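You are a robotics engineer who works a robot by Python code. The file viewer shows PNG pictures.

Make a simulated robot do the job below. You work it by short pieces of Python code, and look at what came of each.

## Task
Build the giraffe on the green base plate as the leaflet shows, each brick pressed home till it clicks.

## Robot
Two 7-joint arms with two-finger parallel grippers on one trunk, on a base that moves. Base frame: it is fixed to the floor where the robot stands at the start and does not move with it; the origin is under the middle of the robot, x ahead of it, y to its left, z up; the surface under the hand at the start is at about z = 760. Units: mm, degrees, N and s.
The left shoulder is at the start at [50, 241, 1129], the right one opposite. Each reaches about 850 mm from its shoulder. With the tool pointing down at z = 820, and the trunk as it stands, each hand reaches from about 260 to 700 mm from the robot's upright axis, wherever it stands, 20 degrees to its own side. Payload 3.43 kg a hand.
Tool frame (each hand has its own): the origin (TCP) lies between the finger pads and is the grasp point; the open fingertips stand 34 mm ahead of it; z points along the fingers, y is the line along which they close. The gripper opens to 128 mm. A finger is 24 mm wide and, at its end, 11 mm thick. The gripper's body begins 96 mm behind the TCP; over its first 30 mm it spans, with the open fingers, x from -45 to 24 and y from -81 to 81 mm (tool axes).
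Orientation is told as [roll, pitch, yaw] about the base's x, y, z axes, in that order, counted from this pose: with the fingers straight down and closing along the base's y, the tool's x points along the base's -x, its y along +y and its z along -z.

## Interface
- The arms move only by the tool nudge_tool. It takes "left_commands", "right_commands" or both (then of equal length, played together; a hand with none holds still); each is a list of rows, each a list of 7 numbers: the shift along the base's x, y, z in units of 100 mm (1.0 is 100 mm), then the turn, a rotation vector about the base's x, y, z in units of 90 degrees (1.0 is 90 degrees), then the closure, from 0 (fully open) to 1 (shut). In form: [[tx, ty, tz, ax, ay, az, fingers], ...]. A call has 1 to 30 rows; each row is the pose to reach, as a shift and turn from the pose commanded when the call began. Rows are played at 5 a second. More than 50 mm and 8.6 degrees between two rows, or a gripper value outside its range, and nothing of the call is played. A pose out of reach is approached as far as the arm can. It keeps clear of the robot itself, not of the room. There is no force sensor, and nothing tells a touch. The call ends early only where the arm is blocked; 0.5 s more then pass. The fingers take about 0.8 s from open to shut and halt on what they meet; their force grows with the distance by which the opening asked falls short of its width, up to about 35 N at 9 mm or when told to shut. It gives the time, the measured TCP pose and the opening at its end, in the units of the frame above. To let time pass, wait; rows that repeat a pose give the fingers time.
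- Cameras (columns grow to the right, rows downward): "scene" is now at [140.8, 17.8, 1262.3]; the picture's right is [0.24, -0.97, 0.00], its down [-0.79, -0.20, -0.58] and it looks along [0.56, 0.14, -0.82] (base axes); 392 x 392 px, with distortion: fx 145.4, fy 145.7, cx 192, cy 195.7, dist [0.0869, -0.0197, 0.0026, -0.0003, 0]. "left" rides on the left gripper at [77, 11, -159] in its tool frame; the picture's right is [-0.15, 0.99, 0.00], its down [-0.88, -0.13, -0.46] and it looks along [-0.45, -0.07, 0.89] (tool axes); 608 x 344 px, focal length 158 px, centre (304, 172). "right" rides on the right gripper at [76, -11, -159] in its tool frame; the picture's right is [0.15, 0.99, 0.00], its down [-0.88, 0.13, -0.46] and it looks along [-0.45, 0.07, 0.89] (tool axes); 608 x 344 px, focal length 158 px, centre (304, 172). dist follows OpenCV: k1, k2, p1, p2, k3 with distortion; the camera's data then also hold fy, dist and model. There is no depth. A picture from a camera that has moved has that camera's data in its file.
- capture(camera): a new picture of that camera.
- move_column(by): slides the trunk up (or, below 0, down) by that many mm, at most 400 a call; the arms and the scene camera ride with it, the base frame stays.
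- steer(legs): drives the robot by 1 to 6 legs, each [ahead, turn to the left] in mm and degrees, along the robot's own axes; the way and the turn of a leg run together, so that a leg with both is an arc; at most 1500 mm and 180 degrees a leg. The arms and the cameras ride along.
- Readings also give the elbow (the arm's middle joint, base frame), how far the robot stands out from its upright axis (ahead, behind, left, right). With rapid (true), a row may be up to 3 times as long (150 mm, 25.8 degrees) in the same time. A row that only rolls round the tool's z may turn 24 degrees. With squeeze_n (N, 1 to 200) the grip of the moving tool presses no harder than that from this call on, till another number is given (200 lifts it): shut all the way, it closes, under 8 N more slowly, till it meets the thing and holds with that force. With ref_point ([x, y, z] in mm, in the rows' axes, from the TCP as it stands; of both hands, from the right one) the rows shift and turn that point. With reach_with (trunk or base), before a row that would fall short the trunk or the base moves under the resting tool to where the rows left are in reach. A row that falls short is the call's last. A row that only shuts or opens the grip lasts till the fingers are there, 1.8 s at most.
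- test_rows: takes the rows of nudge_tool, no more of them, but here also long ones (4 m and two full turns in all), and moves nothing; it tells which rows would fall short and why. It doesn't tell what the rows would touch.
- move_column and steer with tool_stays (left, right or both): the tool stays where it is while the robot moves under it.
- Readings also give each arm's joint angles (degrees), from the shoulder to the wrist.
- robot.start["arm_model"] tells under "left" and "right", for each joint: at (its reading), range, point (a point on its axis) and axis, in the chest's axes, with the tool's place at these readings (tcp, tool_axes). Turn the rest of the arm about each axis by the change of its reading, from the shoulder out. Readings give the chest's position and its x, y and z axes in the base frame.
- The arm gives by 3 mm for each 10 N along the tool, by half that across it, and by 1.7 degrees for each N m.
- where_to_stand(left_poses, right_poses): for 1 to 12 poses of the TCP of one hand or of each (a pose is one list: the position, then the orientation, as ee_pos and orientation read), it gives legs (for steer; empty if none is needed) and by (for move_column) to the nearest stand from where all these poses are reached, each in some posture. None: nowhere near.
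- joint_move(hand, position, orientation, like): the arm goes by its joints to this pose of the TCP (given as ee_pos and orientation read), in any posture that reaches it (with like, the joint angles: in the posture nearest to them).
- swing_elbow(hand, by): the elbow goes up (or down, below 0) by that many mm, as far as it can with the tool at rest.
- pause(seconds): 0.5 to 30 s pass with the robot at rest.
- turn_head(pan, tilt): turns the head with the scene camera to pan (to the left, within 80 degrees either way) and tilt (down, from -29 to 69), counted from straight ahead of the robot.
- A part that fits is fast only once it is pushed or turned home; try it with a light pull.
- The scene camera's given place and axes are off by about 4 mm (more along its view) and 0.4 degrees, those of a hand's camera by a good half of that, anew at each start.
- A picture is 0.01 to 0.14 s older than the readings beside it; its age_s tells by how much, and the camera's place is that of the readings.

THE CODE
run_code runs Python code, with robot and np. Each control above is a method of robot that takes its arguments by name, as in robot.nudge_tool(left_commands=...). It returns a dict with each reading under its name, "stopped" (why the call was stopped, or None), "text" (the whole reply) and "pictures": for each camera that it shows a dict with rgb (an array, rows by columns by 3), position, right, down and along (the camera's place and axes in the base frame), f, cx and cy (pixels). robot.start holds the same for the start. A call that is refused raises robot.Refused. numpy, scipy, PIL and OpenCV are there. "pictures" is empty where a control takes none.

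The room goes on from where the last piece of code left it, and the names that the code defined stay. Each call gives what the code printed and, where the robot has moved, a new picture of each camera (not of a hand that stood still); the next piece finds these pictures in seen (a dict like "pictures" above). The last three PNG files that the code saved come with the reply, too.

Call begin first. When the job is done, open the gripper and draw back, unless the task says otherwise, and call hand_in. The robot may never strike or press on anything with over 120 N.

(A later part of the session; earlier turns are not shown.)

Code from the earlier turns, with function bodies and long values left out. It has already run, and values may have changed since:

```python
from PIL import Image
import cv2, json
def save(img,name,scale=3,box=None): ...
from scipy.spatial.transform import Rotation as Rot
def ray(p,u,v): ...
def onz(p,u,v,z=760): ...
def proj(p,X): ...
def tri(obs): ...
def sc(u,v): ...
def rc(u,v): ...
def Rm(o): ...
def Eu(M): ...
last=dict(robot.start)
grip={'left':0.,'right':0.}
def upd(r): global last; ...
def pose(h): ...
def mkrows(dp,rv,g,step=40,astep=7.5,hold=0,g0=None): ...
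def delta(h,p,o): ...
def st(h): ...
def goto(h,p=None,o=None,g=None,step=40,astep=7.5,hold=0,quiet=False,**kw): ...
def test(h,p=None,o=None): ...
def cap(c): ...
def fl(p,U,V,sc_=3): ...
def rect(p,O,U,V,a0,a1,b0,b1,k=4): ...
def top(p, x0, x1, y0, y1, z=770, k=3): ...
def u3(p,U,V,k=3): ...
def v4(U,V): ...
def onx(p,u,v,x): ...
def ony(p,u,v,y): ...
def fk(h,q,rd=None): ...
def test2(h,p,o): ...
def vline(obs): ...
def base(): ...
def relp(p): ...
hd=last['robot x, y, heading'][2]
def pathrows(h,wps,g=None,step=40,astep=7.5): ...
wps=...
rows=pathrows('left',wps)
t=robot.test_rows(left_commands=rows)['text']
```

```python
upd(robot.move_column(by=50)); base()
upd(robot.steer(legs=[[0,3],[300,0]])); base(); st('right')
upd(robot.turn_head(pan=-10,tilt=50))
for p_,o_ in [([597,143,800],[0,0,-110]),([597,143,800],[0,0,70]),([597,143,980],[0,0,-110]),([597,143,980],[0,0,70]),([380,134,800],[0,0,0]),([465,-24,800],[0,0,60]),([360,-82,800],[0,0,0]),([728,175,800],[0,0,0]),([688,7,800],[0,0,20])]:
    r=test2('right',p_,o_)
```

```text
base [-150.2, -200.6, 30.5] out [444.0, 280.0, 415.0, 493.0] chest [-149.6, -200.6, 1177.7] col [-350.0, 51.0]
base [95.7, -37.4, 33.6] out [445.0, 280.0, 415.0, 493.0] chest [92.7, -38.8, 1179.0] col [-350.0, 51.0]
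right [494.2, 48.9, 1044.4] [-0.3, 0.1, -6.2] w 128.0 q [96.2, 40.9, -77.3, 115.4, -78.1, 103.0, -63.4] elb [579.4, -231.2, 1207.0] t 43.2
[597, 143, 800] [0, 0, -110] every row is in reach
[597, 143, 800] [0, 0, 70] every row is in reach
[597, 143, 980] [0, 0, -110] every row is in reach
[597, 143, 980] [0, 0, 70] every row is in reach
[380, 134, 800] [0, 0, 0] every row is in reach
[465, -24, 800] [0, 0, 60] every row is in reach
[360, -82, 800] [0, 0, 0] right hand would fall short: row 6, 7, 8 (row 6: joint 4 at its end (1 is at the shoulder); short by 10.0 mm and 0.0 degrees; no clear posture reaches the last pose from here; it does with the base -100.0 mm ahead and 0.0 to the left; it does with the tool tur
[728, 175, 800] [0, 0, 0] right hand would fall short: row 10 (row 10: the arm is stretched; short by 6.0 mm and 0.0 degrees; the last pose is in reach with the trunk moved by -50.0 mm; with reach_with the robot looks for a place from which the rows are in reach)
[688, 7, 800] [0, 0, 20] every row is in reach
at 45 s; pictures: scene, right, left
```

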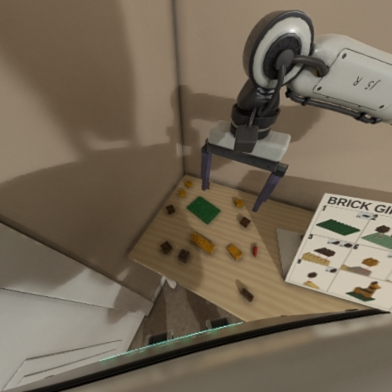

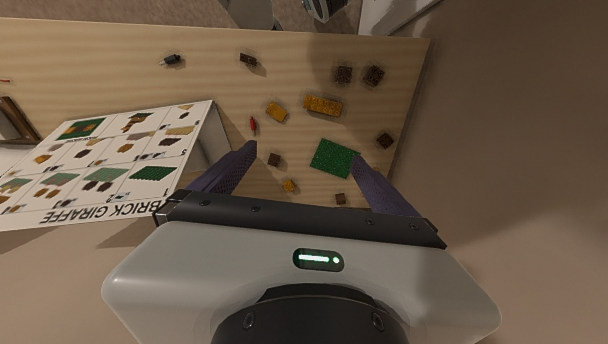

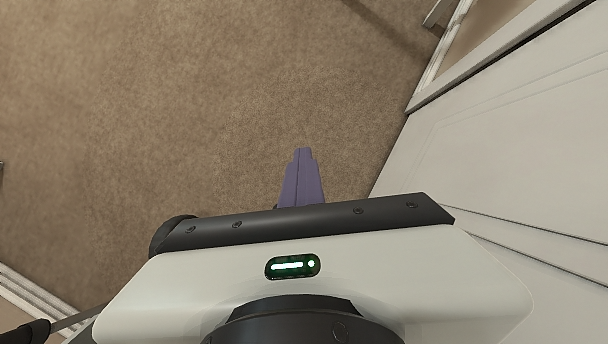

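```python
goto('right',[597,143,900],[0,0,-20])
for i in range(3):
    upd(robot.pause(seconds=0.5)); st('right')
goto('right',[620,135,835],[0,0,-20])
for i in range(3):
    upd(robot.pause(seconds=0.5)); st('right')
p=cap('right'); save(p['rgb'],'a.png',5,(160,20,480,220))
print(p['position'],p['right'],p['down'],p['along'])
```

```text
right [595.9, 144.6, 901.5] [0.0, 0.0, -19.9] w 128.0 q [82.8, 27.1, -86.8, 82.6, -96.4, 89.1, -70.8] elb [576.2, -157.8, 1144.0] t 46.2
right [595.8, 144.6, 901.9] [0.1, -0.1, -19.9] w 128.0 q [82.8, 27.3, -86.8, 83.0, -96.5, 89.1, -70.6] elb [574.1, -158.1, 1144.1] t 46.7
right [595.8, 144.5, 902.0] [0.1, -0.1, -19.9] w 128.0 q [82.8, 27.3, -86.8, 83.0, -96.5, 89.1, -70.6] elb [574.1, -158.1, 1144.1] t 47.2
right [595.8, 144.5, 901.9] [0.1, -0.1, -19.9] w 128.0 q [82.8, 27.3, -86.8, 83.0, -96.5, 89.1, -70.6] elb [574.1, -158.1, 1144.1] t 47.7
right [622.2, 134.5, 831.7] [-0.1, 0.0, -19.9] w 128.0 q [76.7, 26.9, -89.4, 75.8, -100.2, 82.0, -76.6] elb [564.8, -157.4, 1112.2] t 48.6
right [622.3, 134.5, 831.7] [0.0, 0.0, -19.9] w 128.0 q [76.7, 27.0, -89.4, 75.9, -100.3, 81.9, -76.6] elb [564.8, -157.4, 1112.2] t 49.1
right [622.2, 134.4, 831.7] [0.0, 0.0, -19.9] w 128.0 q [76.7, 27.0, -89.4, 75.9, -100.2, 81.9, -76.5] elb [564.8, -157.4, 1112.2] t 49.6
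right [622.2, 134.5, 831.7] [0.0, 0.0, -19.9] w 128.0 q [76.7, 27.0, -89.4, 75.9, -100.2, 81.9, -76.5] elb [564.8, -157.4, 1112.2] t 50.1
[546.9 149.9 990.7] [ 0.2   0.98 -0.  ] [ 0.87 -0.18  0.46] [ 0.45 -0.09 -0.89]
at 50 s; pictures: scene, right, a.png
```

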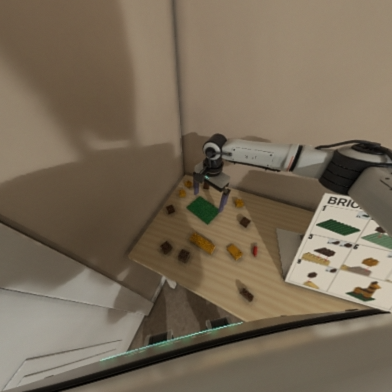

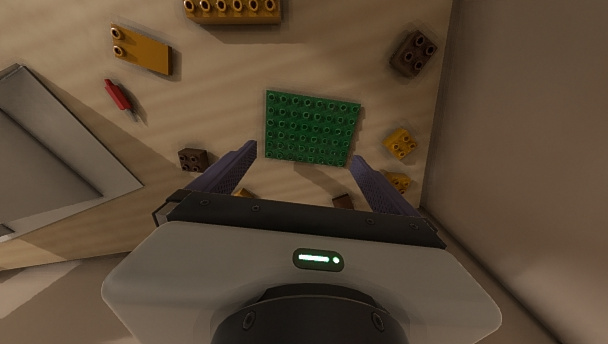

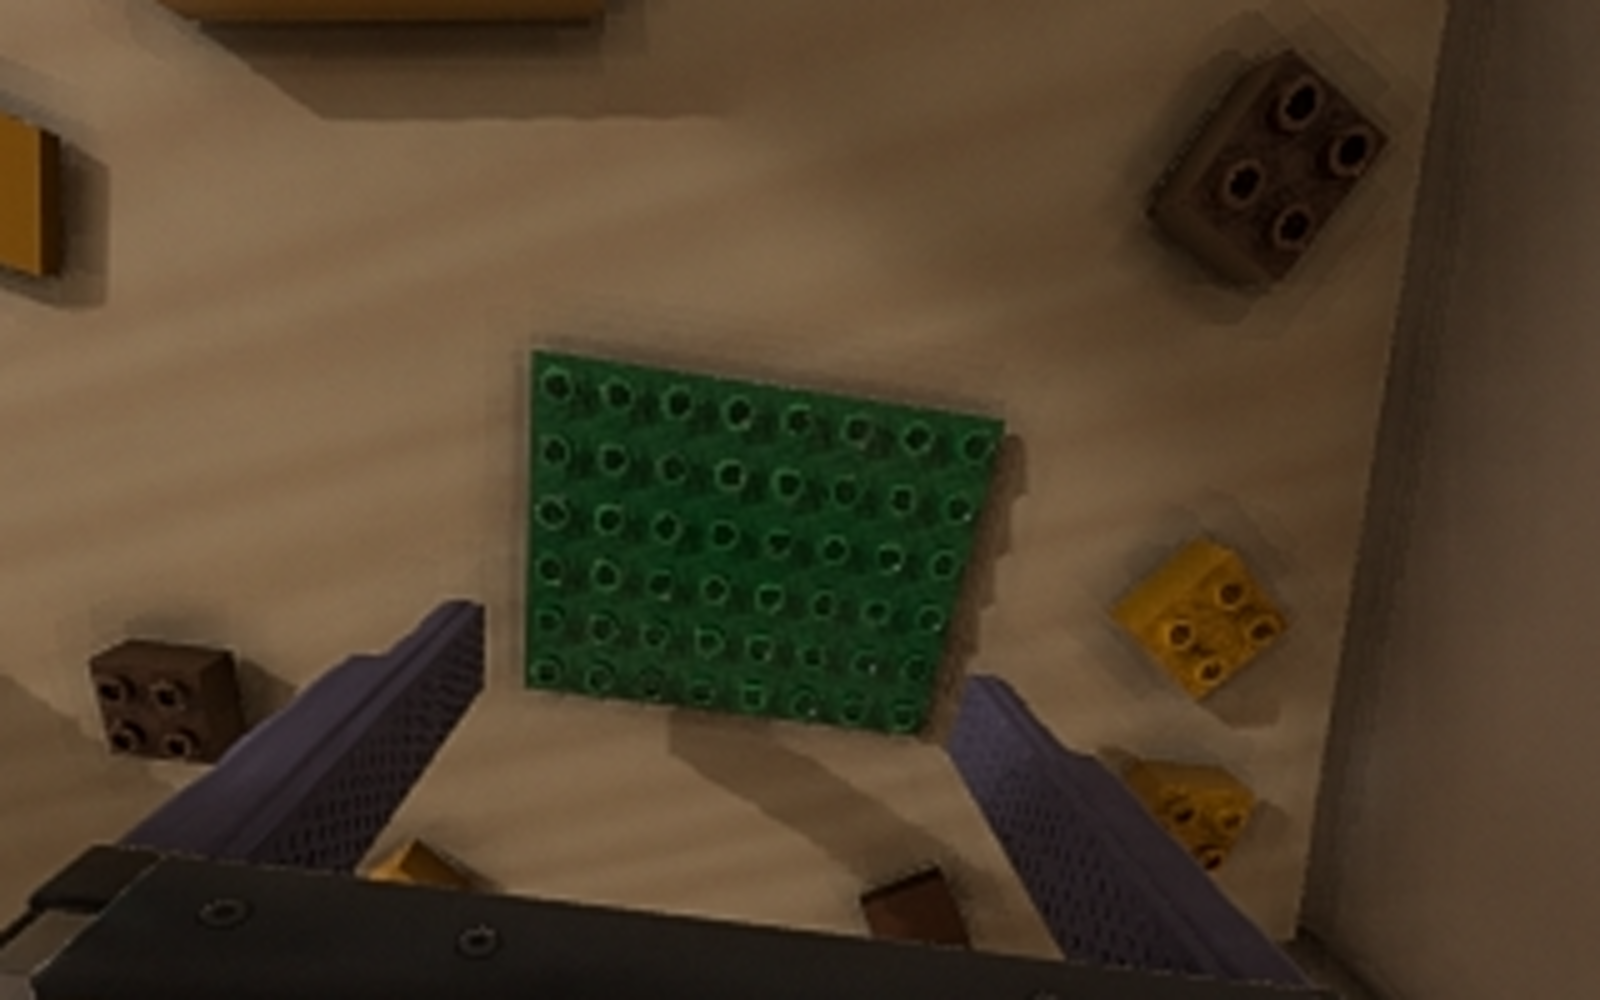

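```python
def snap(wait=0.5):
    if wait: upd(robot.pause(seconds=wait))
    r=robot.capture(camera='right'); p=dict(r['pictures']['right'])
    if 'right_ee_pos' in r: upd(r)
    p['tp'],p['tM']=pose('right'); p['w']=last['right_grip_width']
    return p
CAL=[snap(0)]
for p_,o_ in [([610,120,840],[0,0,-65]),([590,115,835],[0,0,-110]),([590,80,840],[-15,0,-110]),([560,110,840],[0,-15,-110]),([600,130,900],[0,0,-90]),([650,130,850],[0,0,-20]),([600,140,850],[0,-15,-20]),([620,155,835],[0,0,25]),([605,165,835],[0,0,70]),([630,180,840],[10,-10,70]),([560,200,860],[0,0,70])]:
    goto('right',p_,o_,step=30,astep=6)
    CAL.append(snap())
def sheet(ims,cols=3):
    h=max(i.shape[0] for i in ims);w=max(i.shape[1] for i in ims)
    rows=(len(ims)+cols-1)//cols; out=np.zeros((rows*h,cols*w,3),np.uint8)
    for i,im in enumerate(ims): out[i//cols*h:i//cols*h+im.shape[0],i%cols*w:i%cols*w+im.shape[1]]=im
    return out
Image.fromarray(sheet([top(p,520,680,50,235,770,2.5) for p in CAL],4)).save('a.png')
```

```text
right [609.4, 118.6, 842.8] [0.0, 0.1, -65.2] w 128.0 q [75.7, 30.5, -86.7, 82.7, -101.6, 84.4, -28.6] elb [572.9, -176.6, 1111.0] t 52.1
right [589.3, 116.1, 832.7] [0.1, 0.0, -110.2] w 128.0 q [73.3, 31.2, -85.8, 86.9, -104.0, 84.8, 19.8] elb [570.4, -184.2, 1102.1] t 54.6
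right [590.7, 79.5, 841.4] [-15.1, 0.0, -110.0] w 128.0 q [70.0, 39.6, -79.7, 84.9, -90.0, 84.0, 7.0] elb [566.1, -229.4, 1094.4] t 56.1
right [559.4, 109.5, 840.1] [-0.2, -15.0, -110.1] w 128.0 q [75.7, 21.7, -88.4, 77.3, -96.8, 97.6, 19.9] elb [562.0, -130.0, 1106.0] t 58.4
right [598.5, 128.4, 896.4] [0.3, -0.1, -89.9] w 128.0 q [80.2, 29.6, -84.0, 85.6, -98.9, 90.6, -0.8] elb [575.1, -167.8, 1133.7] t 60.3
right [651.9, 132.4, 853.4] [-0.2, 0.2, -19.7] w 128.0 q [78.8, 26.5, -87.7, 70.2, -98.3, 84.3, -82.4] elb [569.1, -154.5, 1127.3] t 64.3
right [599.2, 141.4, 851.5] [0.2, -15.6, -20.2] w 128.0 q [80.6, 22.6, -95.1, 86.6, -111.9, 88.4, -59.6] elb [562.8, -132.3, 1129.2] t 65.8
right [621.4, 152.0, 833.9] [0.2, 0.4, 25.1] w 128.0 q [78.8, 23.4, -91.9, 71.4, -97.4, 80.7, -122.6] elb [565.4, -136.8, 1122.0] t 68.2
right [604.1, 167.4, 834.8] [-0.3, 0.3, 70.0] w 128.0 q [79.8, 20.9, -93.7, 72.2, -97.1, 80.4, -164.0] elb [560.2, -125.4, 1124.6] t 70.8
right [624.7, 175.5, 837.8] [7.3, -7.5, 70.1] w 128.0 q [78.8, 25.7, -91.4, 70.8, -91.3, 72.3, -172.4] elb [570.4, -147.8, 1121.1] t 72.2
right [557.6, 198.0, 861.8] [0.1, -0.2, 69.9] w 128.0 q [83.6, 16.3, -95.1, 75.6, -94.4, 81.7, -156.3] elb [555.1, -101.0, 1143.0] t 74.3
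at 75 s; pictures: scene, right, a.png
```

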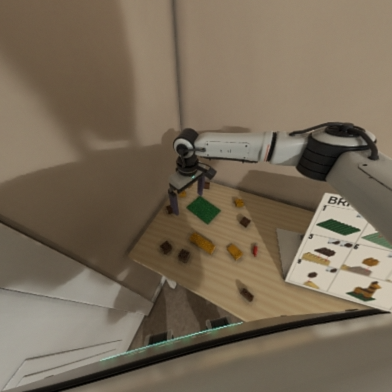

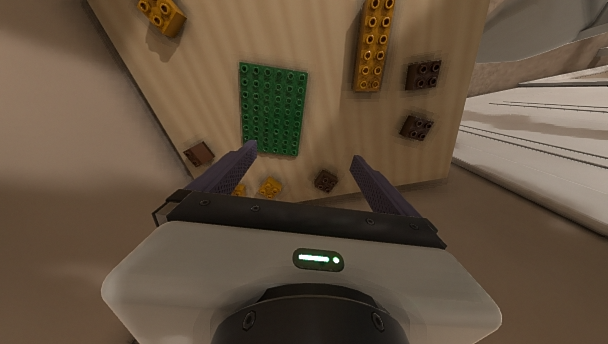

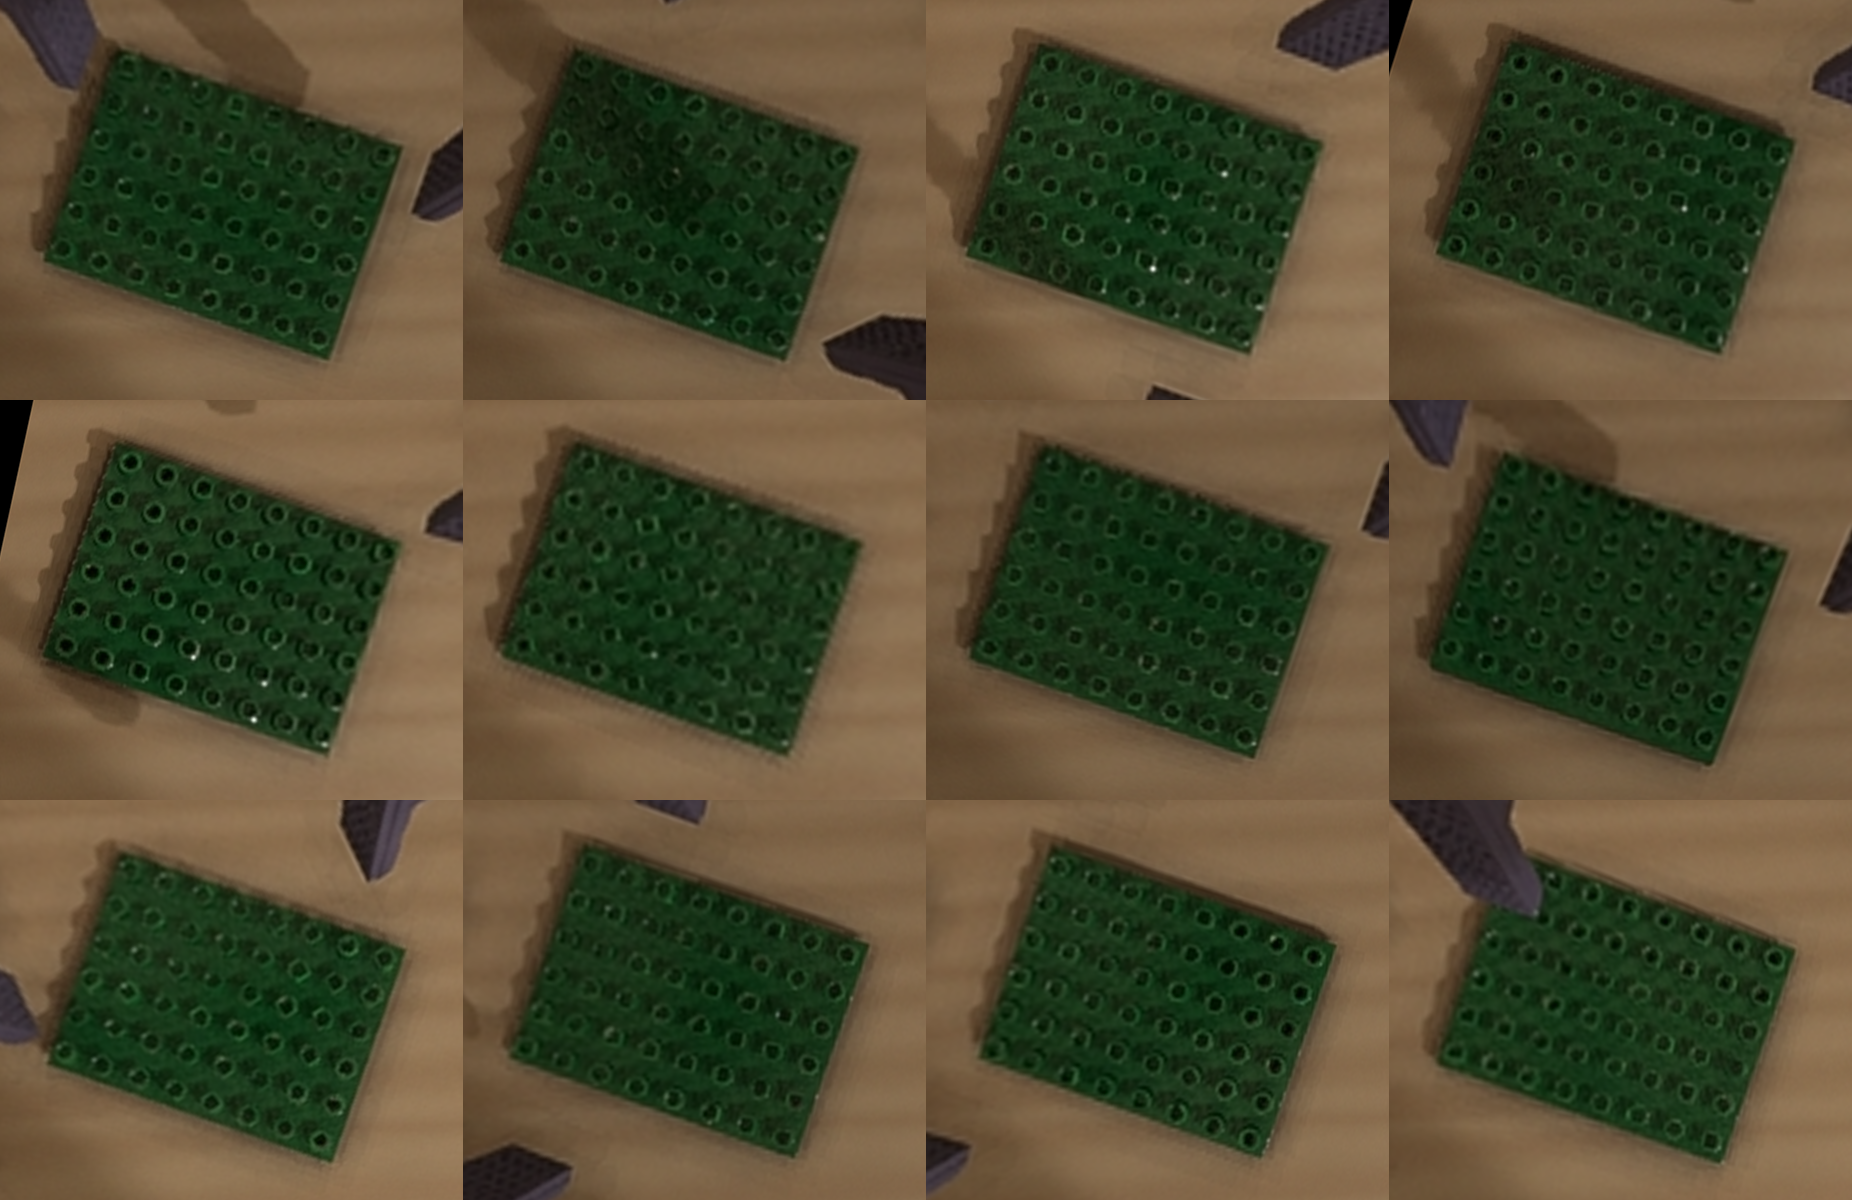

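```python
from scipy.optimize import least_squares
import time
G=dict(P=16.,H=19.2,ro=4.7,ri=3.3,hs=4.5,T=6.,lip=3.5)
ANG=np.linspace(0,2*np.pi,20,endpoint=False);CIR=np.stack([np.cos(ANG),np.sin(ANG),0*ANG],1)
def Rz(d): return Rot.from_euler('z',d,degrees=True).as_matrix()
# part frame: origin at centre of the bottom, x along length n, y across m; slopes: high row at -x
def shape(kind):
    P,H=G['P'],G['H']
    n,m,h,sl={'plate':(8,6,G['T'],0),'22':(2,2,H,0),'62':(6,2,H,0),'12':(1,2,H,0),'s2':(2,2,H,1),'s3':(3,2,H,1)}[kind]
    a,b=n*P/2-.1,m*P/2-.1
    prof=[(-a,0),(a,0),(a,h),(-a,h)] if not sl else [(-a,0),(a,0),(a,G['lip']),(-a+P,h),(-a,h)]
    F=[]
    for i in range(len(prof)):
        (x0,z0),(x1,z1)=prof[i],prof[(i+1)%len(prof)]
        F.append((np.array([[x0,-b,z0],[x1,-b,z1],[x1,b,z1],[x0,b,z0]]),np.array([z1-z0,0,x0-x1])))
    F.append((np.array([[x,-b,z] for x,z in prof]),np.array([0,-1,0])))
    F.append((np.array([[x,b,z] for x,z in prof]),np.array([0,1,0])))
    S=np.array([[(i-(n-1)/2)*P,(j-(m-1)/2)*P,h] for i in range(1 if sl else n) for j in range(m)])
    return F,S
def corners(part):
    F,S=shape(part['k']); X=np.vstack([f for f,_ in F]+[S+[0,0,G['hs']]]); return X@part['R'].T+part['t']
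def render(p,parts,roi,ss=6):
    u0,v0,u1,v1=roi; lab=np.zeros(((v1-v0)*ss,(u1-u0)*ss),np.uint8); cam=p['position']
    def px(X): return ((proj(p,X)-[u0,v0]+.5)*ss-.5)
    def fill(q,c): cv2.fillConvexPoly(lab,np.round(q*16).astype(np.int32),int(c),cv2.LINE_8,4)
    c=1
    for pt in parts:
        F,S=shape(pt['k']);R_,t=pt['R'],pt['t']
        for i,(f,nn) in enumerate(F):
            X=f@R_.T+t
            if (R_@nn)@(cam-X[0])>0: fill(px(X),c+i)
        c+=7
        Sw=S@R_.T+t; C=CIR@R_.T; up=R_[:,2]*G['hs']
        Sw=Sw[np.argsort(-np.linalg.norm(Sw-cam,axis=1))]
        Q=px((Sw[:,None,:]+np.vstack([C*G['ro'],C*G['ro']+up,C*G['ri']+up,C*G['ri']])[None]).reshape(-1,3)).reshape(len(Sw),4,-1,2).astype(np.float32)
        for q in Q:
            fill(cv2.convexHull(q[:2].reshape(-1,2))[:,0],c); fill(q[1],c+1); fill(q[2],c+2)
            ar,I=cv2.intersectConvexConvex(q[2],q[3])
            if ar>0 and I is not None: fill(I[:,0],c+3)
        c+=4
    return lab
def basis(lab,ids,ss,sig=0.55):
    h,w=lab.shape[0]//ss,lab.shape[1]//ss
    idx=(np.arange(h*ss)//ss)[:,None]*w+(np.arange(w*ss)//ss)[None]
    n=int(max(ids.max(),lab.max()))+1
    B=np.bincount((idx*n+lab).ravel(),minlength=h*w*n).reshape(h,w,n)[...,ids].astype(np.float32)/ss/ss
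    return cv2.GaussianBlur(B,(5,5),sig).reshape(h,w,-1)
def feat(rgb):
    f=rgb.astype(np.float32)+6; L=np.log(f)
    return np.stack([L.mean(2),2.5*(L[...,1]-L[...,0]),1.5*(L[...,2]-L[...,0])],2)
class View:
    def __init__(s,p,parts,focus=None,pad=3,ss=6,mask=None,lin=True):
        s.p=p;s.ss=ss
        uv=np.vstack([proj(p,corners(q)) for q in (focus or parts)])
        s.roi=(int(max(0,uv[:,0].min()-pad-3)),int(max(0,uv[:,1].min()-pad-3)),int(min(608,uv[:,0].max()+pad+4)),int(min(344,uv[:,1].max()+pad+4)))
        u0,v0,u1,v1=s.roi
        m=np.zeros((v1-v0,u1-u0),np.uint8)
        for q in (focus or parts): cv2.fillConvexPoly(m,cv2.convexHull(np.round(proj(p,corners(q))-[u0,v0]).astype(np.int32)),1)
        m=cv2.dilate(m,np.ones((2*pad+1,2*pad+1),np.uint8))>0
        if mask is not None: m&=~mask[v0:v1,u0:u1]
        s.m=m; s.rgb=p['rgb'][v0:v1,u0:u1]
        f=s.rgb.astype(np.float32); s.Y=np.stack([f.mean(2),2*(f[...,1]-f[...,0]),2*(f[...,2]-f[...,0])],2)[m]/(f[m].mean()+10)
        s.ids=np.unique(render(p,parts,s.roi,ss))
        yy,xx=np.mgrid[0:v1-v0,0:u1-u0]; s.xx=(xx[m]-xx[m].mean())/20;s.yy=(yy[m]-yy[m].mean())/20
    def res(s,parts,p=None,show=False):
        B=basis(render(p or s.p,parts,s.roi,s.ss),s.ids,s.ss)[s.m]
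        b0=B[:,0] if s.ids[0]==0 else 0*B[:,0]
        A=np.column_stack([B,b0*s.xx,b0*s.yy,(1-b0)*s.xx,(1-b0)*s.yy]).astype(float)
        c=np.linalg.solve(A.T@A+1e-2*np.eye(A.shape[1]),A.T@s.Y)
        return (A@c-s.Y).ravel()
def gn(fun,x0,h,it=12,tol=0.02,rob=2.5):
    x=np.array(x0,float);h=np.array(h,float)
    for k in range(it):
        r=fun(x); J=np.stack([(fun(x+h[i]*np.eye(len(x))[i])-fun(x-h[i]*np.eye(len(x))[i]))/2 for i in range(len(x))],1)
        sg=np.sqrt(np.mean(r**2)); w=1/(1+(r/(rob*sg))**2)
        d=-np.linalg.solve((J*w[:,None]).T@J+1e-6*np.eye(len(x)),(J*w[:,None]).T@r)
        best=min([(np.sum(np.log1p((fun(x+a*d*h)/(rob*sg))**2)),a) for a in (0,.5,1,2,4)])
        x=x+best[1]*d*h
        if np.abs(best[1]*d).max()<tol*5: break
    return x,np.sqrt(np.mean(fun(x)**2))
def part(k,x,y,z,yaw): return dict(k=k,t=np.array([x,y,z],float),R=Rz(yaw))
def overlay(p,parts,roi=None,k=8,pad=8,gain=1.5,focus=None):
    if roi is None:
        uv=np.vstack([proj(p,corners(q)) for q in (focus or parts)])
        roi=(int(max(0,uv[:,0].min()-pad)),int(max(0,uv[:,1].min()-pad)),int(min(608,uv[:,0].max()+pad)),int(min(344,uv[:,1].max()+pad)))
    im=cv2.resize(np.ascontiguousarray(p['rgb'][roi[1]:roi[3],roi[0]:roi[2]]),None,fx=k,fy=k,interpolation=cv2.INTER_CUBIC)
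    im=np.clip(im*float(gain),0,255).astype(np.uint8)
    if parts:
        lab=render(p,parts,roi,k); e=np.zeros(lab.shape,bool); e[1:]|=lab[1:]!=lab[:-1]; e[:,1:]|=lab[:,1:]!=lab[:,:-1]
        im[e]=(im[e]*.45+np.array([0,255,255])*.55).astype(np.uint8)
    return im
def fingermask(p):
    f=p['rgb'].astype(np.float32); f=cv2.GaussianBlur(f,(3,3),.7)
    m=((f[...,2]>f[...,1]*1.0)&(f[...,2]>f[...,0]*.88)).astype(np.uint8)
    m=cv2.morphologyEx(m,cv2.MORPH_OPEN,np.ones((3,3),np.uint8))
    m=cv2.dilate(m,np.ones((5,5),np.uint8))>0
    yy,xx=np.mgrid[0:344,0:608]
    return m|((yy>188+(xx-190)*.115)&(xx>150)&(xx<450))
t0=time.time()
p=CAL[2]; pl=part('plate',599,143,752,70.5)
V=View(p,[pl],mask=fingermask(p),pad=5)
x,e=gn(lambda x:V.res([part('plate',*x)]),[599,143,752,70.5],[.4,.4,1,.4]); print(x,e,time.time()-t0)
Image.fromarray(sheet([overlay(p,[part('plate',*x)]),overlay(p,[],focus=[part('plate',*x)])],2)).save('a.png')
```

```text
[600.37 145.12 750.66  70.7 ] 0.17680951478653575 0.5217998027801514
at 75 s; pictures: a.png
```

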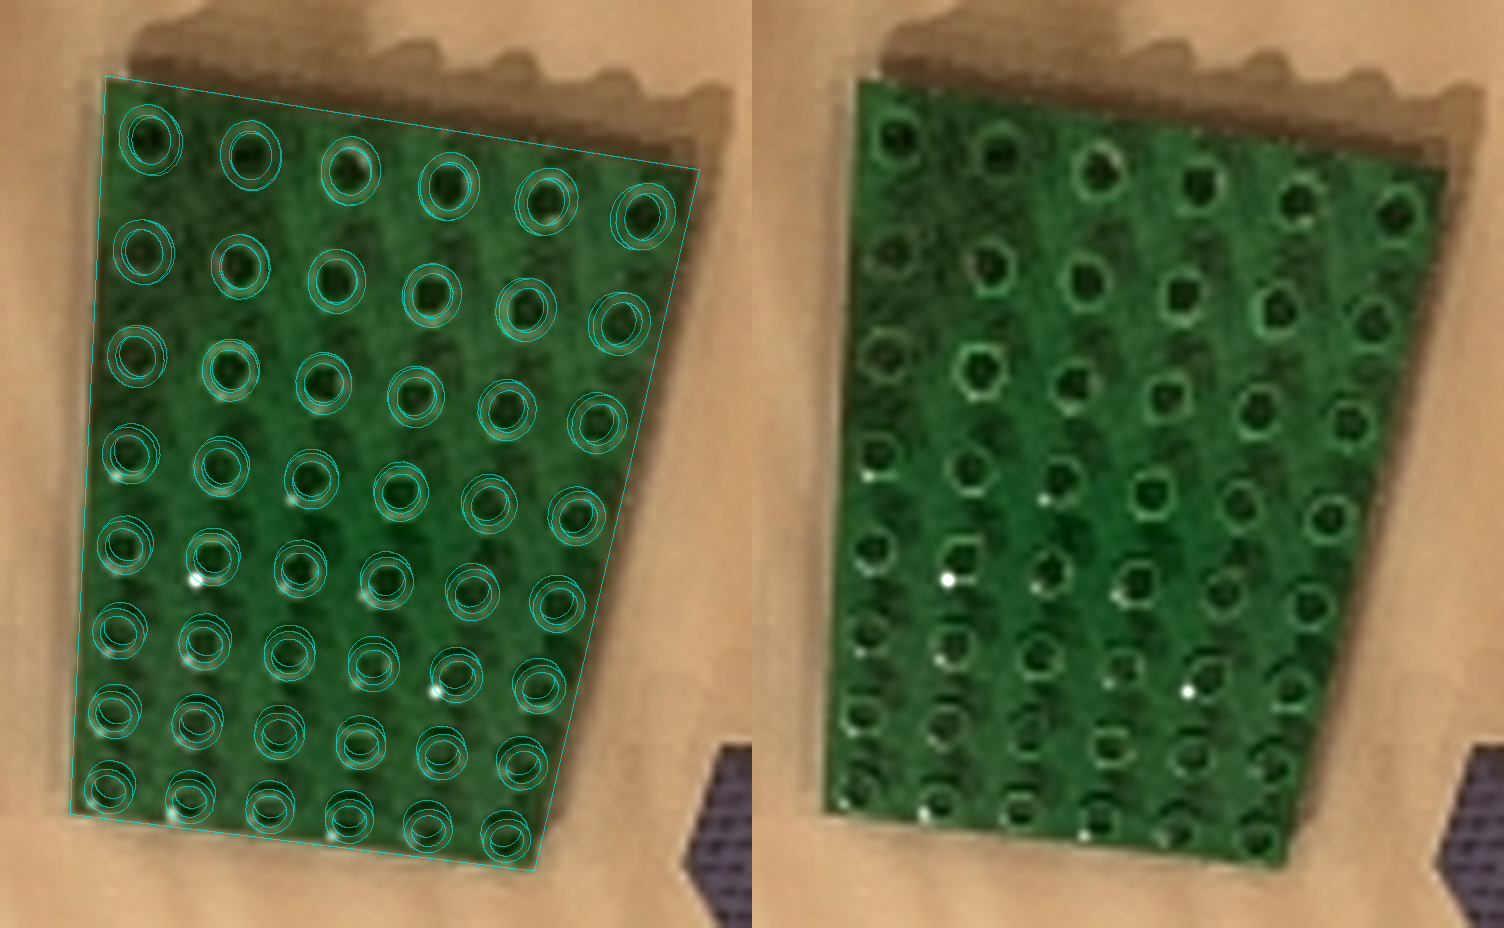

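```python
G.update(ri=3.0,ro=4.6)
def topmask(p,pt,shrink=1.5):
    F,S=shape(pt['k']); f=F[2][0].copy(); f[:,:2]-=np.sign(f[:,:2])*shrink
    m=np.zeros((344,608),np.uint8); cv2.fillConvexPoly(m,np.round(proj(p,f@pt['R'].T+pt['t'])*16).astype(np.int32),1,cv2.LINE_8,4); return m==0
def lumonly(V):
    f=V.rgb.astype(np.float32); L=np.log(f.mean(2)+5); V.Y=L[V.m][:,None]; return V
FIT=[]
for p in CAL:
    fm=fingermask(p)
    x=[599,143,751,70.5]
    V=View(p,[part('plate',*x)],mask=fm,pad=6)
    x,e=gn(lambda x:V.res([part('plate',*x)]),x,[.6,.6,1.5,.5])
    V=lumonly(View(p,[part('plate',*x)],mask=fm|topmask(p,part('plate',*x)),pad=0))
    x2,e2=gn(lambda x:V.res([part('plate',*x)]),x,[.3,.3,.8,.3])
    FIT.append((x,x2)); print(x,x2,round(e,3),round(e2,3))
def corr(p,c):
    q=dict(p); M=np.stack([p['right'],p['down'],p['along']],1)
    U,_,Vt=np.linalg.svd(M); M=U@Vt
    q['position']=p['position']+M@c[:3]; M=M@Rot.from_rotvec(np.radians(c[3:6])).as_matrix()
    q['right'],q['down'],q['along']=M.T
    if len(c)>6: q['f']=p['f']*(1+c[6])
    return q
KP=np.array([[a,b,G['T']+G['hs']] for a in(-56,56) for b in (-40,40)],float)
def bund(y,which,free_s=True):
    r=[]
    for p,f in zip(CAL,FIT):
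        x=f[which]; obs=proj(p,KP@Rz(x[3]).T+x[:3])
        K=KP.copy(); K[:,:2]*=y[10]/16 if free_s else 1
        r.append((proj(corr(p,y[:6]),K@Rz(y[9]).T+y[6:9])-obs).ravel())
    return np.r_[np.concatenate(r),y[:3]/2*.15,y[3:6]/.25*.15]
for which in (0,1):
    o=least_squares(bund,[0,0,0,0,0,0,599,143,752,70.5,16],args=(which,))
    print(o.x,np.sqrt(np.mean(o.fun**2)), np.sqrt(np.diag(np.linalg.inv(o.jac.T@o.jac)))*np.sqrt(np.mean(o.fun**2)))
print(o.fun[:-6].reshape(12,8))
```

```text
[601.21 145.84 751.59  70.73] [601.13 145.55 751.97  70.74] 0.16 0.194
[600.13 146.52 751.56  70.72] [599.79 146.2  751.32  70.84] 0.157 0.222
[600.36 145.19 750.97  70.72] [600.1  145.09 751.04  70.74] 0.173 0.21
[599.1  144.55 752.19  70.6 ] [598.83 144.51 752.11  70.57] 0.168 0.2
[601.04 142.2  752.89  70.73] [600.97 142.2  753.12  70.69] 0.186 0.24
[601.26 145.2  751.3   70.64] [600.9  145.01 751.29  70.74] 0.14 0.194
[600.57 145.93 751.49  70.64] [600.43 145.64 750.98  70.65] 0.148 0.184
[603.15 145.97 751.65  70.62] [603.13 145.78 752.19  70.79] 0.129 0.196
[599.45 146.5  751.83  70.85] [599.34 146.28 751.52  70.82] 0.147 0.199
[600.26 147.18 752.35  70.62] [599.84 147.08 752.57  70.69] 0.15 0.194
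[598.47 146.32 752.3   70.57] [598.12 146.35 752.31  70.64] 0.165 0.218
[600.06 145.58 751.61  70.7 ] [599.74 145.48 751.46  70.74] 0.133 0.189
[ -1.56   2.02  -5.13  -0.08   0.36  -0.58 600.04 145.47 759.01  71.37  15.89] 0.442576931388983 [1.02 1.14 1.09 0.23 0.23 0.24 0.12 0.11 0.7  0.25 0.07]
[ -1.58   1.98  -4.62  -0.06   0.38  -0.59 599.8  145.33 759.3   71.41  15.84] 0.44128578331338253 [1.02 1.13 1.08 0.23 0.23 0.24 0.12 0.11 0.69 0.25 0.07]
[[ 0.13 -0.34  0.17 -0.44  0.17 -0.33  0.24 -0.38]
 [ 0.07  0.88  0.18  0.97  0.1   1.17  0.29  1.31]
 [ 0.29  0.49  0.21  0.49  0.46  0.44  0.3   0.39]
 [ 0.25 -0.65  0.17 -0.47  0.07 -0.86  0.06 -0.62]
 [-0.42 -0.4  -0.34 -0.43 -0.72 -0.36 -0.59 -0.31]
 [-0.25  0.1  -0.24  0.12 -0.29  0.18 -0.26  0.19]
 [ 0.27  0.04  0.25 -0.17  0.47 -0.04  0.53 -0.22]
 [-0.45 -0.33 -0.51 -0.44 -0.39 -0.17 -0.39 -0.25]
 [-0.22  0.4  -0.12  0.52 -0.26  0.4  -0.24  0.51]
 [ 0.24 -0.9   0.21 -0.91  0.24 -0.76  0.2  -0.8 ]
 [-0.07  1.08 -0.22  0.87  0.06  0.54 -0.07  0.44]
 [ 0.11 -0.27  0.21 -0.22  0.08 -0.13  0.13 -0.12]]
at 75 s; pictures: none, as the robot has not moved
```

```python
CC=o.x[:6].copy(); G['P']=15.9
CMD=list(pose('right'))
def rows_to(wps,g,step,astep):
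    p0,M0=CMD; pp,Mp=p0,M0; rows=[]
    for p_,o_ in wps:
        p_=pp if p_ is None else np.array(p_,float)
        M=Mp if o_ is None else (np.array(o_) if np.shape(o_)==(3,3) else Rm(o_))
        rv=Rot.from_matrix(M@Mp.T).as_rotvec()
        n=int(max(1,np.ceil(np.linalg.norm(p_-pp)/step-1e-6),np.ceil(np.degrees(np.linalg.norm(rv))/astep-1e-6)))
        for i in range(1,n+1):
            Mi=Rot.from_rotvec(rv*i/n).as_matrix()@Mp
            rows.append([float(x) for x in list((pp+(p_-pp)*i/n-p0)/100)+list(np.degrees(Rot.from_matrix(Mi@M0.T).as_rotvec())/90)+[g]])
        pp,Mp=p_,M
    return rows,pp,Mp
def err():
    p,M=pose('right'); return p-CMD[0],np.degrees(Rot.from_matrix(M@CMD[1].T).as_rotvec())
def path(wps,g=None,step=35,astep=7,hold=0,quiet=False,check=False,**kw):
    global CMD
    if g is not None: grip['right']=float(g)
    rows,pp,Mp=rows_to(wps,grip['right'],step,astep); rows+=[rows[-1]]*hold
    assert len(rows)<=30,len(rows)
    if check:
        t=robot.test_rows(right_commands=rows)['text']
        if not t.startswith('every'): raise RuntimeError(t)
    r=upd(robot.nudge_tool(right_commands=rows,**kw)); CMD=[pp,Mp]
    if r.get('stopped') or 'short' in r['text']: print('!!',r['text'][:600])
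    if not quiet:
        e=err(); print('cmd',pp,Eu(Mp),'read-cmd',e[0],e[1],'w',last['right_grip_width'],'t',last['time'])
    return r
def mv(p=None,o=None,**kw): return path([(p,o)],**kw)
def rel(d,**kw): return mv(CMD[0]+np.array(d,float),**kw)
def snapc(wait=0.5):
    p=snap(wait); q=corr(p,CC); q['raw']=p; q['cp'],q['cM']=CMD[0].copy(),CMD[1].copy(); return q
PL=np.array([599.8,145.3,759.3,71.4])
def fitplate(p,x=None,extra=None):
    fm=fingermask(p); x=PL if x is None else x
    if extra is not None: fm=fm|extra
    V=View(p,[part('plate',*x)],mask=fm,pad=6)
    x,e=gn(lambda x:V.res([part('plate',*x)]),x,[.6,.6,1.5,.5])
    V=lumonly(View(p,[part('plate',*x)],mask=fm|topmask(p,part('plate',*x)),pad=0))
    return gn(lambda x:V.res([part('plate',*x)]),x,[.3,.3,.8,.3])[0]
mv([605,160,835],[0,0,71.4])
T1=[]
for d in [(0,0,0),(0,0,0),(1,0,0),(1,0,0),(-1,0,0),(-1,0,0),(0,1,0),(0,-2,0),(0,1,0),(0,0,-10),(0,0,10),(0,0,50),(0,0,-50),(-60,0,0),(60,0,0)]:
    rel(d,quiet=True); p=snapc(); T1.append(p)
    x=fitplate(p); e=err()
    print(d,'read-cmd',e[0],e[1],'| true-read',PL[:3]-x[:3],'| true-cmd',e[0]+PL[:3]-x[:3],round(x[3],2))
```

```text
cmd [605. 160. 835.] [ 0.   0.  71.4] read-cmd [-0.4  4.1 -0.6] [-0.22  0.29  0.1 ] w 128.0 t 75.7
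(0, 0, 0) read-cmd [-0.7  4.4 -0.1] [-0.25  0.19 -0.  ] | true-read [ 0.17 -0.64  1.44] | true-cmd [-0.53  3.76  1.34] 71.39
(0, 0, 0) read-cmd [-0.7  4.5 -0.1] [-0.25  0.19 -0.  ] | true-read [ 0.12 -0.68  1.5 ] | true-cmd [-0.58  3.82  1.4 ] 71.39
(1, 0, 0) read-cmd [-0.2  3.1 -0.4] [-0.25  0.19 -0.  ] | true-read [-0.75 -0.66  0.88] | true-cmd [-0.95  2.44  0.48] 71.37
(1, 0, 0) read-cmd [-0.3  2.2 -1.3] [-0.25  0.19 -0.  ] | true-read [-0.15 -0.49  1.3 ] | true-cmd [-0.45  1.71 -0.  ] 71.36
(-1, 0, 0) read-cmd [ 0.8  3.8 -1.5] [-0.25  0.19 -0.  ] | true-read [0.52 0.34 0.72] | true-cmd [ 1.32  4.14 -0.78] 71.33
(-1, 0, 0) read-cmd [ 1.   2.3 -1.3] [-0.25  0.19 -0.  ] | true-read [-0.5  -0.25 -0.69] | true-cmd [ 0.5   2.05 -1.99] 71.51
(0, 1, 0) read-cmd [-0.1  4.8 -1.3] [-0.25  0.19 -0.  ] | true-read [-0.16 -0.14  0.78] | true-cmd [-0.26  4.66 -0.52] 71.31
(0, -2, 0) read-cmd [ 1.2  3.1 -2.5] [-0.25  0.19 -0.  ] | true-read [ 1.81 -0.06 -0.58] | true-cmd [ 3.01  3.04 -3.08] 71.37
(0, 1, 0) read-cmd [-0.3  3.7 -1.6] [-0.25  0.19 -0.  ] | true-read [-1.24 -0.35  0.77] | true-cmd [-1.54  3.35 -0.83] 71.41
(0, 0, -10) read-cmd [ 1.7  4.1 -2.4] [-0.25  0.19 -0.  ] | true-read [ 1.23 -0.13  0.51] | true-cmd [ 2.93  3.97 -1.89] 71.45
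(0, 0, 10) read-cmd [ 2.6  3.4 -1.4] [-0.25  0.19 -0.  ] | true-read [1.29 0.7  0.77] | true-cmd [ 3.89  4.1  -0.63] 71.44
(0, 0, 50) read-cmd [ 0.   3.9 -1.5] [-0.25  0.19 -0.  ] | true-read [ 0.79 -0.86  0.93] | true-cmd [ 0.79  3.04 -0.57] 71.39
(0, 0, -50) read-cmd [-0.8  2.  -4.9] [-0.25  0.19 -0.  ] | true-read [0.55 1.18 0.28] | true-cmd [-0.25  3.18 -4.62] 71.37
(-60, 0, 0) read-cmd [ 2.5  0.1 -1.8] [-0.22 -0.03  0.  ] | true-read [1.38 0.94 0.75] | true-cmd [ 3.88  1.04 -1.05] 71.37
(60, 0, 0) read-cmd [ 0.7  4.2 -1. ] [-0.19  0.06  0.  ] | true-read [0.34 1.17 1.7 ] | true-cmd [1.04 5.37 0.7 ] 71.47
at 92 s; pictures: scene, right
```

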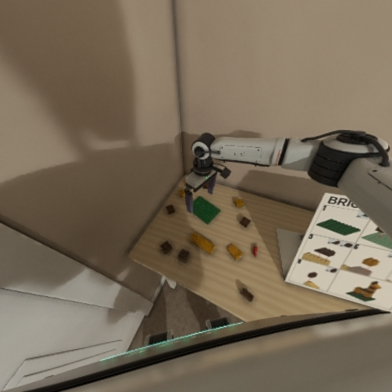

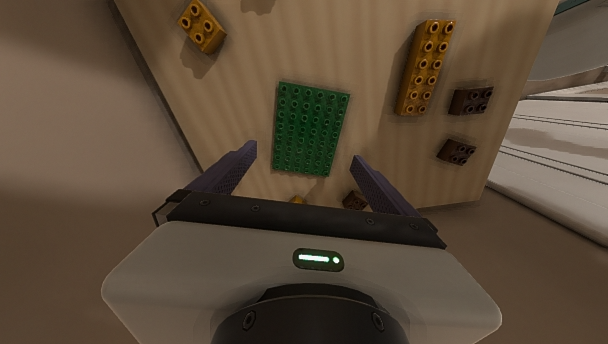

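```python
p0=T1[0]
for p in T1:
    q=dict(p0); q['rgb']=p['rgb']; q['position']=p0['position']+p['cp']-p0['cp']
    x=fitplate(q)
    print(p['cp'],'cam-ee',p['raw']['position']-p['tp'],'true-cmd',PL[:3]-x[:3],'read-cmd',p['tp']-p['cp']-(p0['tp']-p0['cp']), p['raw']['age_s'])
```

```text
[605. 160. 835.] cam-ee [-13.9 -75.6 159.9] true-cmd [ 0.17 -0.64  1.44] read-cmd [0. 0. 0.] 0.044
[605. 160. 835.] cam-ee [-13.9 -75.6 159.8] true-cmd [ 0.1  -0.57  1.37] read-cmd [0.  0.1 0. ] 0.048
[606. 160. 835.] cam-ee [-12.7 -74.5 159.5] true-cmd [ 1.11 -1.27  0.04] read-cmd [ 0.5 -1.3 -0.3] 0.019
[607. 160. 835.] cam-ee [-12.9 -73.4 160.3] true-cmd [ 0.98 -0.85  0.36] read-cmd [ 0.4 -2.2 -1.2] 0.024
[606. 160. 835.] cam-ee [-13.7 -75.8 160. ] true-cmd [ 1.99 -0.9  -0.68] read-cmd [ 1.5 -0.6 -1.4] 0.028
[605. 160. 835.] cam-ee [-12.5 -74.3 160.9] true-cmd [ 2.06 -1.27 -0.89] read-cmd [ 1.7 -2.1 -1.2] 0.032
[605. 161. 835.] cam-ee [-12.5 -76.  159.6] true-cmd [ 1.24 -0.39 -0.82] read-cmd [ 0.6  0.4 -1.2] 0.036
[605. 159. 835.] cam-ee [-15.1 -75.1 162.3] true-cmd [ 1.86 -1.15 -0.67] read-cmd [ 1.9 -1.3 -2.4] 0.025
[605. 160. 835.] cam-ee [-11.5 -75.3 159.4] true-cmd [ 1.45 -0.83 -1.36] read-cmd [ 0.4 -0.7 -1.5] 0.047
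[605. 160. 825.] cam-ee [-14.9 -75.6 160.9] true-cmd [ 2.25 -0.78 -1.04] read-cmd [ 2.4 -0.3 -2.3] 0.035
[605. 160. 835.] cam-ee [-14.9 -75.4 160.1] true-cmd [ 3.2  -0.4  -0.66] read-cmd [ 3.3 -1.  -1.3] 0.039
[605. 160. 885.] cam-ee [-14.2 -74.3 159.3] true-cmd [ 1.01 -0.09 -0.87] read-cmd [ 0.7 -0.5 -1.4] 0.045
[605. 160. 835.] cam-ee [-13.5 -75.8 160.5] true-cmd [ 0.58 -1.78 -4.02] read-cmd [-0.1 -2.4 -4.8] 0.017
[545. 160. 835.] cam-ee [-14.2 -75.  159.8] true-cmd [ 3.79 -3.41 -1.73] read-cmd [ 3.2 -4.3 -1.7] 0.023
[605. 160. 835.] cam-ee [-12.9 -76.7 158.8] true-cmd [ 2.78 -0.51 -0.46] read-cmd [ 1.4 -0.2 -0.9] 0.028
at 92 s; pictures: none, as the robot has not moved
```

```python
pref=snapc(); xprev=None
def truecmd(p):
    q=dict(pref); q['rgb']=p['rgb']; q['position']=pref['position']+p['cp']-pref['cp']
    fm=fingermask(q); global xprev
    x=fitplate(q); return PL[:3]-x[:3],x[3]
z0=truecmd(pref)[0]
for d in [(0,0,0),(.5,0,0),(.5,0,0),(.5,0,0),(.5,0,0),(-.5,0,0),(-.5,0,0),(-.5,0,0),(-.5,0,0),(0,.5,0),(0,.5,0),(0,.5,0),(0,-.5,0),(0,-.5,0),(0,-.5,0),(0,0,-2),(0,0,-2),(0,0,-2),(0,0,-2),(0,0,-4),(0,0,4),(0,0,8),(0,0,0)]:
    rel(d,quiet=True); p=snapc(); T1.append(p)
    a,yw=truecmd(p)
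    print(d,'true',a-z0+p['cp']-pref['cp'],'t-c',a-z0,'r-c',p['tp']-p['cp']-(pref['tp']-pref['cp']),last['chest position'],last['right_joint angles'],last['right_elbow'])
```

```text
(0, 0, 0) true [-0.01 -0.04  0.07] t-c [-0.01 -0.04  0.07] r-c [-0.1  0.   0. ] [93.5, -38.8, 1177.7] [81.0, 21.5, -95.6, 72.5, -95.4, 79.2, -165.7] [566.6, -127.8, 1127.0]
(0.5, 0, 0) true [ 0.01 -0.01 -1.07] t-c [-0.49 -0.01 -1.07] r-c [ 0.8 -1.4 -1.2] [93.5, -38.8, 1177.7] [80.9, 21.5, -95.7, 72.4, -95.5, 79.1, -165.8] [566.6, -127.8, 1127.0]
(0.5, 0, 0) true [ 0.02  0.06 -1.17] t-c [-0.98  0.06 -1.17] r-c [ 0.3 -1.4 -1.1] [93.5, -38.8, 1177.7] [80.9, 21.5, -95.7, 72.4, -95.5, 79.1, -165.8] [566.6, -127.8, 1127.0]
(0.5, 0, 0) true [ 0.46 -0.96 -0.97] t-c [-1.04 -0.96 -0.97] r-c [ 0.2 -1.2 -0.9] [93.5, -38.8, 1177.7] [80.9, 21.7, -95.7, 72.5, -95.5, 79.1, -165.8] [566.7, -126.5, 1130.1]
(0.5, 0, 0) true [ 1.3  -0.52 -1.99] t-c [-0.7  -0.52 -1.99] r-c [-0.2 -1.2 -2. ] [93.5, -38.8, 1177.7] [80.8, 21.5, -95.7, 72.1, -95.5, 79.0, -166.0] [563.3, -128.8, 1127.1]
(-0.5, 0, 0) true [ 1.43 -0.55 -2.  ] t-c [-0.07 -0.55 -2.  ] r-c [ 0.3 -1.2 -1.9] [93.5, -38.8, 1177.7] [80.8, 21.5, -95.7, 72.2, -95.5, 79.0, -166.0] [563.3, -128.8, 1127.1]
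(-0.5, 0, 0) true [ 0.99 -1.96 -1.88] t-c [-0.01 -1.96 -1.88] r-c [ 1.3 -3.3 -1.6] [93.5, -38.8, 1177.7] [80.8, 21.8, -95.7, 72.6, -95.5, 79.0, -165.9] [567.4, -129.5, 1130.7]
(-0.5, 0, 0) true [-0.41 -1.41 -2.98] t-c [-0.91 -1.41 -2.98] r-c [-0.3 -1.2 -3.6] [93.5, -38.8, 1177.7] [80.7, 21.7, -95.7, 72.7, -95.6, 78.9, -165.7] [567.4, -129.5, 1130.7]
(-0.5, 0, 0) true [-0.3  -1.41 -2.97] t-c [-0.3  -1.41 -2.97] r-c [ 0.3 -1.2 -3.6] [93.5, -38.8, 1177.7] [80.7, 21.7, -95.7, 72.7, -95.6, 78.9, -165.7] [567.4, -129.5, 1130.7]
(0, 0.5, 0) true [-0.24 -1.37 -1.71] t-c [-0.24 -1.87 -1.71] r-c [ 1.7 -2.2 -2.8] [93.5, -38.8, 1177.7] [80.8, 21.8, -95.7, 72.8, -95.5, 79.0, -165.6] [567.4, -129.5, 1130.7]
(0, 0.5, 0) true [ 0.24 -0.   -2.04] t-c [ 0.24 -1.   -2.04] r-c [ 1.5 -1.6 -1.4] [93.5, -38.8, 1177.7] [80.8, 21.5, -95.7, 72.3, -95.5, 79.0, -165.8] [566.0, -124.8, 1127.4]
(0, 0.5, 0) true [-0.11  0.91 -0.74] t-c [-0.11 -0.59 -0.74] r-c [ 0.6 -0.8 -0.9] [93.5, -38.8, 1177.7] [80.9, 21.3, -95.6, 72.2, -95.4, 79.1, -165.8] [562.6, -127.8, 1128.9]
(0, -0.5, 0) true [ 0.26 -0.03 -0.87] t-c [ 0.26 -1.03 -0.87] r-c [ 0.8 -0.7 -2. ] [93.5, -38.8, 1177.7] [80.9, 21.5, -95.6, 72.4, -95.4, 79.1, -165.8] [564.8, -126.4, 1130.6]
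(0, -0.5, 0) true [-0.51 -0.41 -1.  ] t-c [-0.51 -0.91 -1.  ] r-c [ 0.  -1.1 -1.5] [93.5, -38.8, 1177.7] [80.9, 21.6, -95.6, 72.7, -95.5, 79.1, -165.6] [562.5, -128.6, 1132.9]
(0, -0.5, 0) true [-0.12 -1.37 -0.89] t-c [-0.12 -1.37 -0.89] r-c [ 1.1 -2.9 -0.9] [93.5, -38.8, 1177.7] [80.9, 21.8, -95.6, 72.8, -95.5, 79.1, -165.7] [563.9, -126.2, 1128.1]
(0, 0, -2) true [-0.7  -1.36 -3.32] t-c [-0.7  -1.36 -1.32] r-c [-0.6 -1.9 -1.5] [93.5, -38.8, 1177.7] [80.7, 21.7, -95.7, 72.7, -95.6, 78.9, -165.6] [565.1, -128.3, 1128.0]
(0, 0, -2) true [-0.69 -1.28 -4.72] t-c [-0.69 -1.28 -0.72] r-c [ 1.4 -1.4 -0.8] [93.5, -38.8, 1177.7] [80.5, 21.6, -95.8, 72.6, -95.7, 78.7, -165.6] [563.0, -127.1, 1126.9]
(0, 0, -2) true [-1.3  -0.38 -7.23] t-c [-1.3  -0.38 -1.23] r-c [-1.2 -1.7 -1.5] [93.5, -38.8, 1177.7] [80.3, 21.4, -95.9, 72.3, -95.8, 78.5, -165.7] [563.4, -127.6, 1124.1]
(0, 0, -2) true [-0.89 -1.32 -9.33] t-c [-0.89 -1.32 -1.33] r-c [ 0.5 -3.  -0.3] [93.5, -38.8, 1177.7] [80.1, 21.5, -96.0, 72.3, -96.0, 78.3, -165.7] [565.1, -127.3, 1124.7]
(0, 0, -4) true [ -0.22  -1.14 -13.24] t-c [-0.22 -1.14 -1.24] r-c [ 0.4 -2.1 -0.8] [93.5, -38.8, 1177.7] [79.7, 21.3, -96.1, 71.7, -96.1, 77.9, -166.0] [561.9, -126.7, 1122.3]
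(0, 0, 4) true [-0.04 -1.15 -9.41] t-c [-0.04 -1.15 -1.41] r-c [-0.2 -2.6 -0.6] [93.5, -38.8, 1177.7] [80.1, 21.5, -95.9, 72.1, -95.9, 78.3, -165.9] [562.3, -125.0, 1124.9]
(0, 0, 8) true [-1.33 -0.61 -2.47] t-c [-1.33 -0.61 -2.47] r-c [-1.3 -1.4 -2.7] [93.5, -38.8, 1177.7] [80.7, 21.6, -95.7, 72.8, -95.6, 79.0, -165.5] [566.6, -128.0, 1126.7]
(0, 0, 0) true [-1.34 -0.61 -1.39] t-c [-1.34 -0.61 -1.39] r-c [ 0.5 -1.4 -1. ] [93.5, -38.8, 1177.7] [80.8, 21.7, -95.6, 72.9, -95.6, 79.1, -165.5] [566.6, -128.0, 1126.7]
at 114 s; pictures: scene
```

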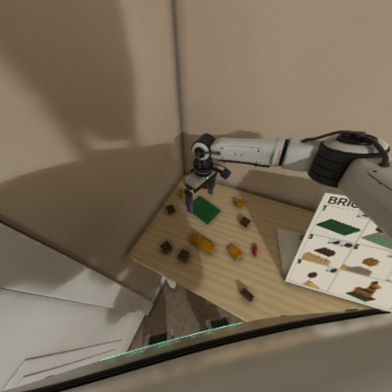

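```python
# nominal mount in tool frame
ALL=[p for p in CAL]+[p['raw'] for p in T1]
tm=np.array([p['tM'].T@(p['position']-p['tp']) for p in ALL]); print('mount',tm.mean(0),tm.std(0))
rm=Rot.from_matrix([p['tM'].T@np.stack([p['right'],p['down'],p['along']],1) for p in ALL]); RM=rm.mean().as_matrix(); print(RM,np.degrees((rm*rm.mean().inv()).as_rotvec()).std(0))
TM=np.array([76,-11,-159.]); TM=tm.mean(0)
def fused(p):
    q=dict(p); M=np.stack([p['right'],p['down'],p['along']],1); U,_,Vt=np.linalg.svd(M); M=U@Vt
    Mt=Rot.from_matrix([M@RM.T,p['tM']]).mean().as_matrix()
    q['position']=.4*p['position']+.6*(p['tp']+Mt@TM); q['right'],q['down'],q['along']=(Mt@RM).T
    return q
USE=CAL+[T1[i]['raw'] for i in (0,9,11,12,13,14)]
OBS=[]
for p in USE:
    q=corr(fused(p),CC); x=fitplate(q); K=KP.copy();K[:,:2]*=G['P']/16
    OBS.append(proj(q,K@Rz(x[3]).T+x[:3]))
def bund(y,Pfix=None):
    r=[]
    for i,(p,ob) in enumerate(zip(USE,OBS)):
        K=KP.copy(); K[:,:2]*=y[10]/16
        q=corr(fused(p),y[:6]); n=y[11+6*i:17+6*i]
        q['position']=q['position']+n[:3]; Rn=Rot.from_rotvec(np.radians(n[3:])).as_matrix()
        for k in('right','down','along'): q[k]=Rn@q[k]
        r.append((proj(q,K@Rz(y[9]).T+y[6:9])-ob).ravel()/.07); r.append(n[:3]/.5); r.append(n[3:]/.1)
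    return np.r_[np.concatenate(r),y[:3]/2,y[3:6]/.3,0 if Pfix is None else (y[10]-Pfix)/.001]
for Pf in (None,16):
    o=least_squares(bund,np.r_[CC,PL,15.9,np.zeros(6*len(USE))],args=(Pf,))
    print(o.x[:11],np.sqrt(np.mean(o.fun**2)), np.sqrt(np.diag(np.linalg.inv(o.jac.T@o.jac)))[:11]); print(o.x[11:].reshape(-1,6).std(0))
```

```text
mount [  76.21  -11.06 -159.55] [0.92 0.86 0.77]
[[ 0.15 -0.88 -0.45]
 [ 0.99  0.13  0.07]
 [ 0.   -0.46  0.89]] [0.08 0.08 0.07]
[ -1.45   0.73  -3.12  -0.06   0.21  -0.29 599.54 144.85 756.58  71.08  15.9 ] 0.40005815315221255 [0.34 0.62 1.17 0.05 0.12 0.19 0.17 0.17 1.21 0.21 0.07]
[0.26 0.32 0.4  0.04 0.04 0.05]
[ -1.45   0.86  -4.04  -0.06   0.21  -0.28 599.59 144.88 755.95  71.07  16.  ] 0.4095153326613012 [0.34 0.62 0.98 0.05 0.12 0.19 0.17 0.17 1.13 0.21 0.  ]
[0.26 0.31 0.4  0.04 0.04 0.05]
at 114 s; pictures: none, as the robot has not moved
```

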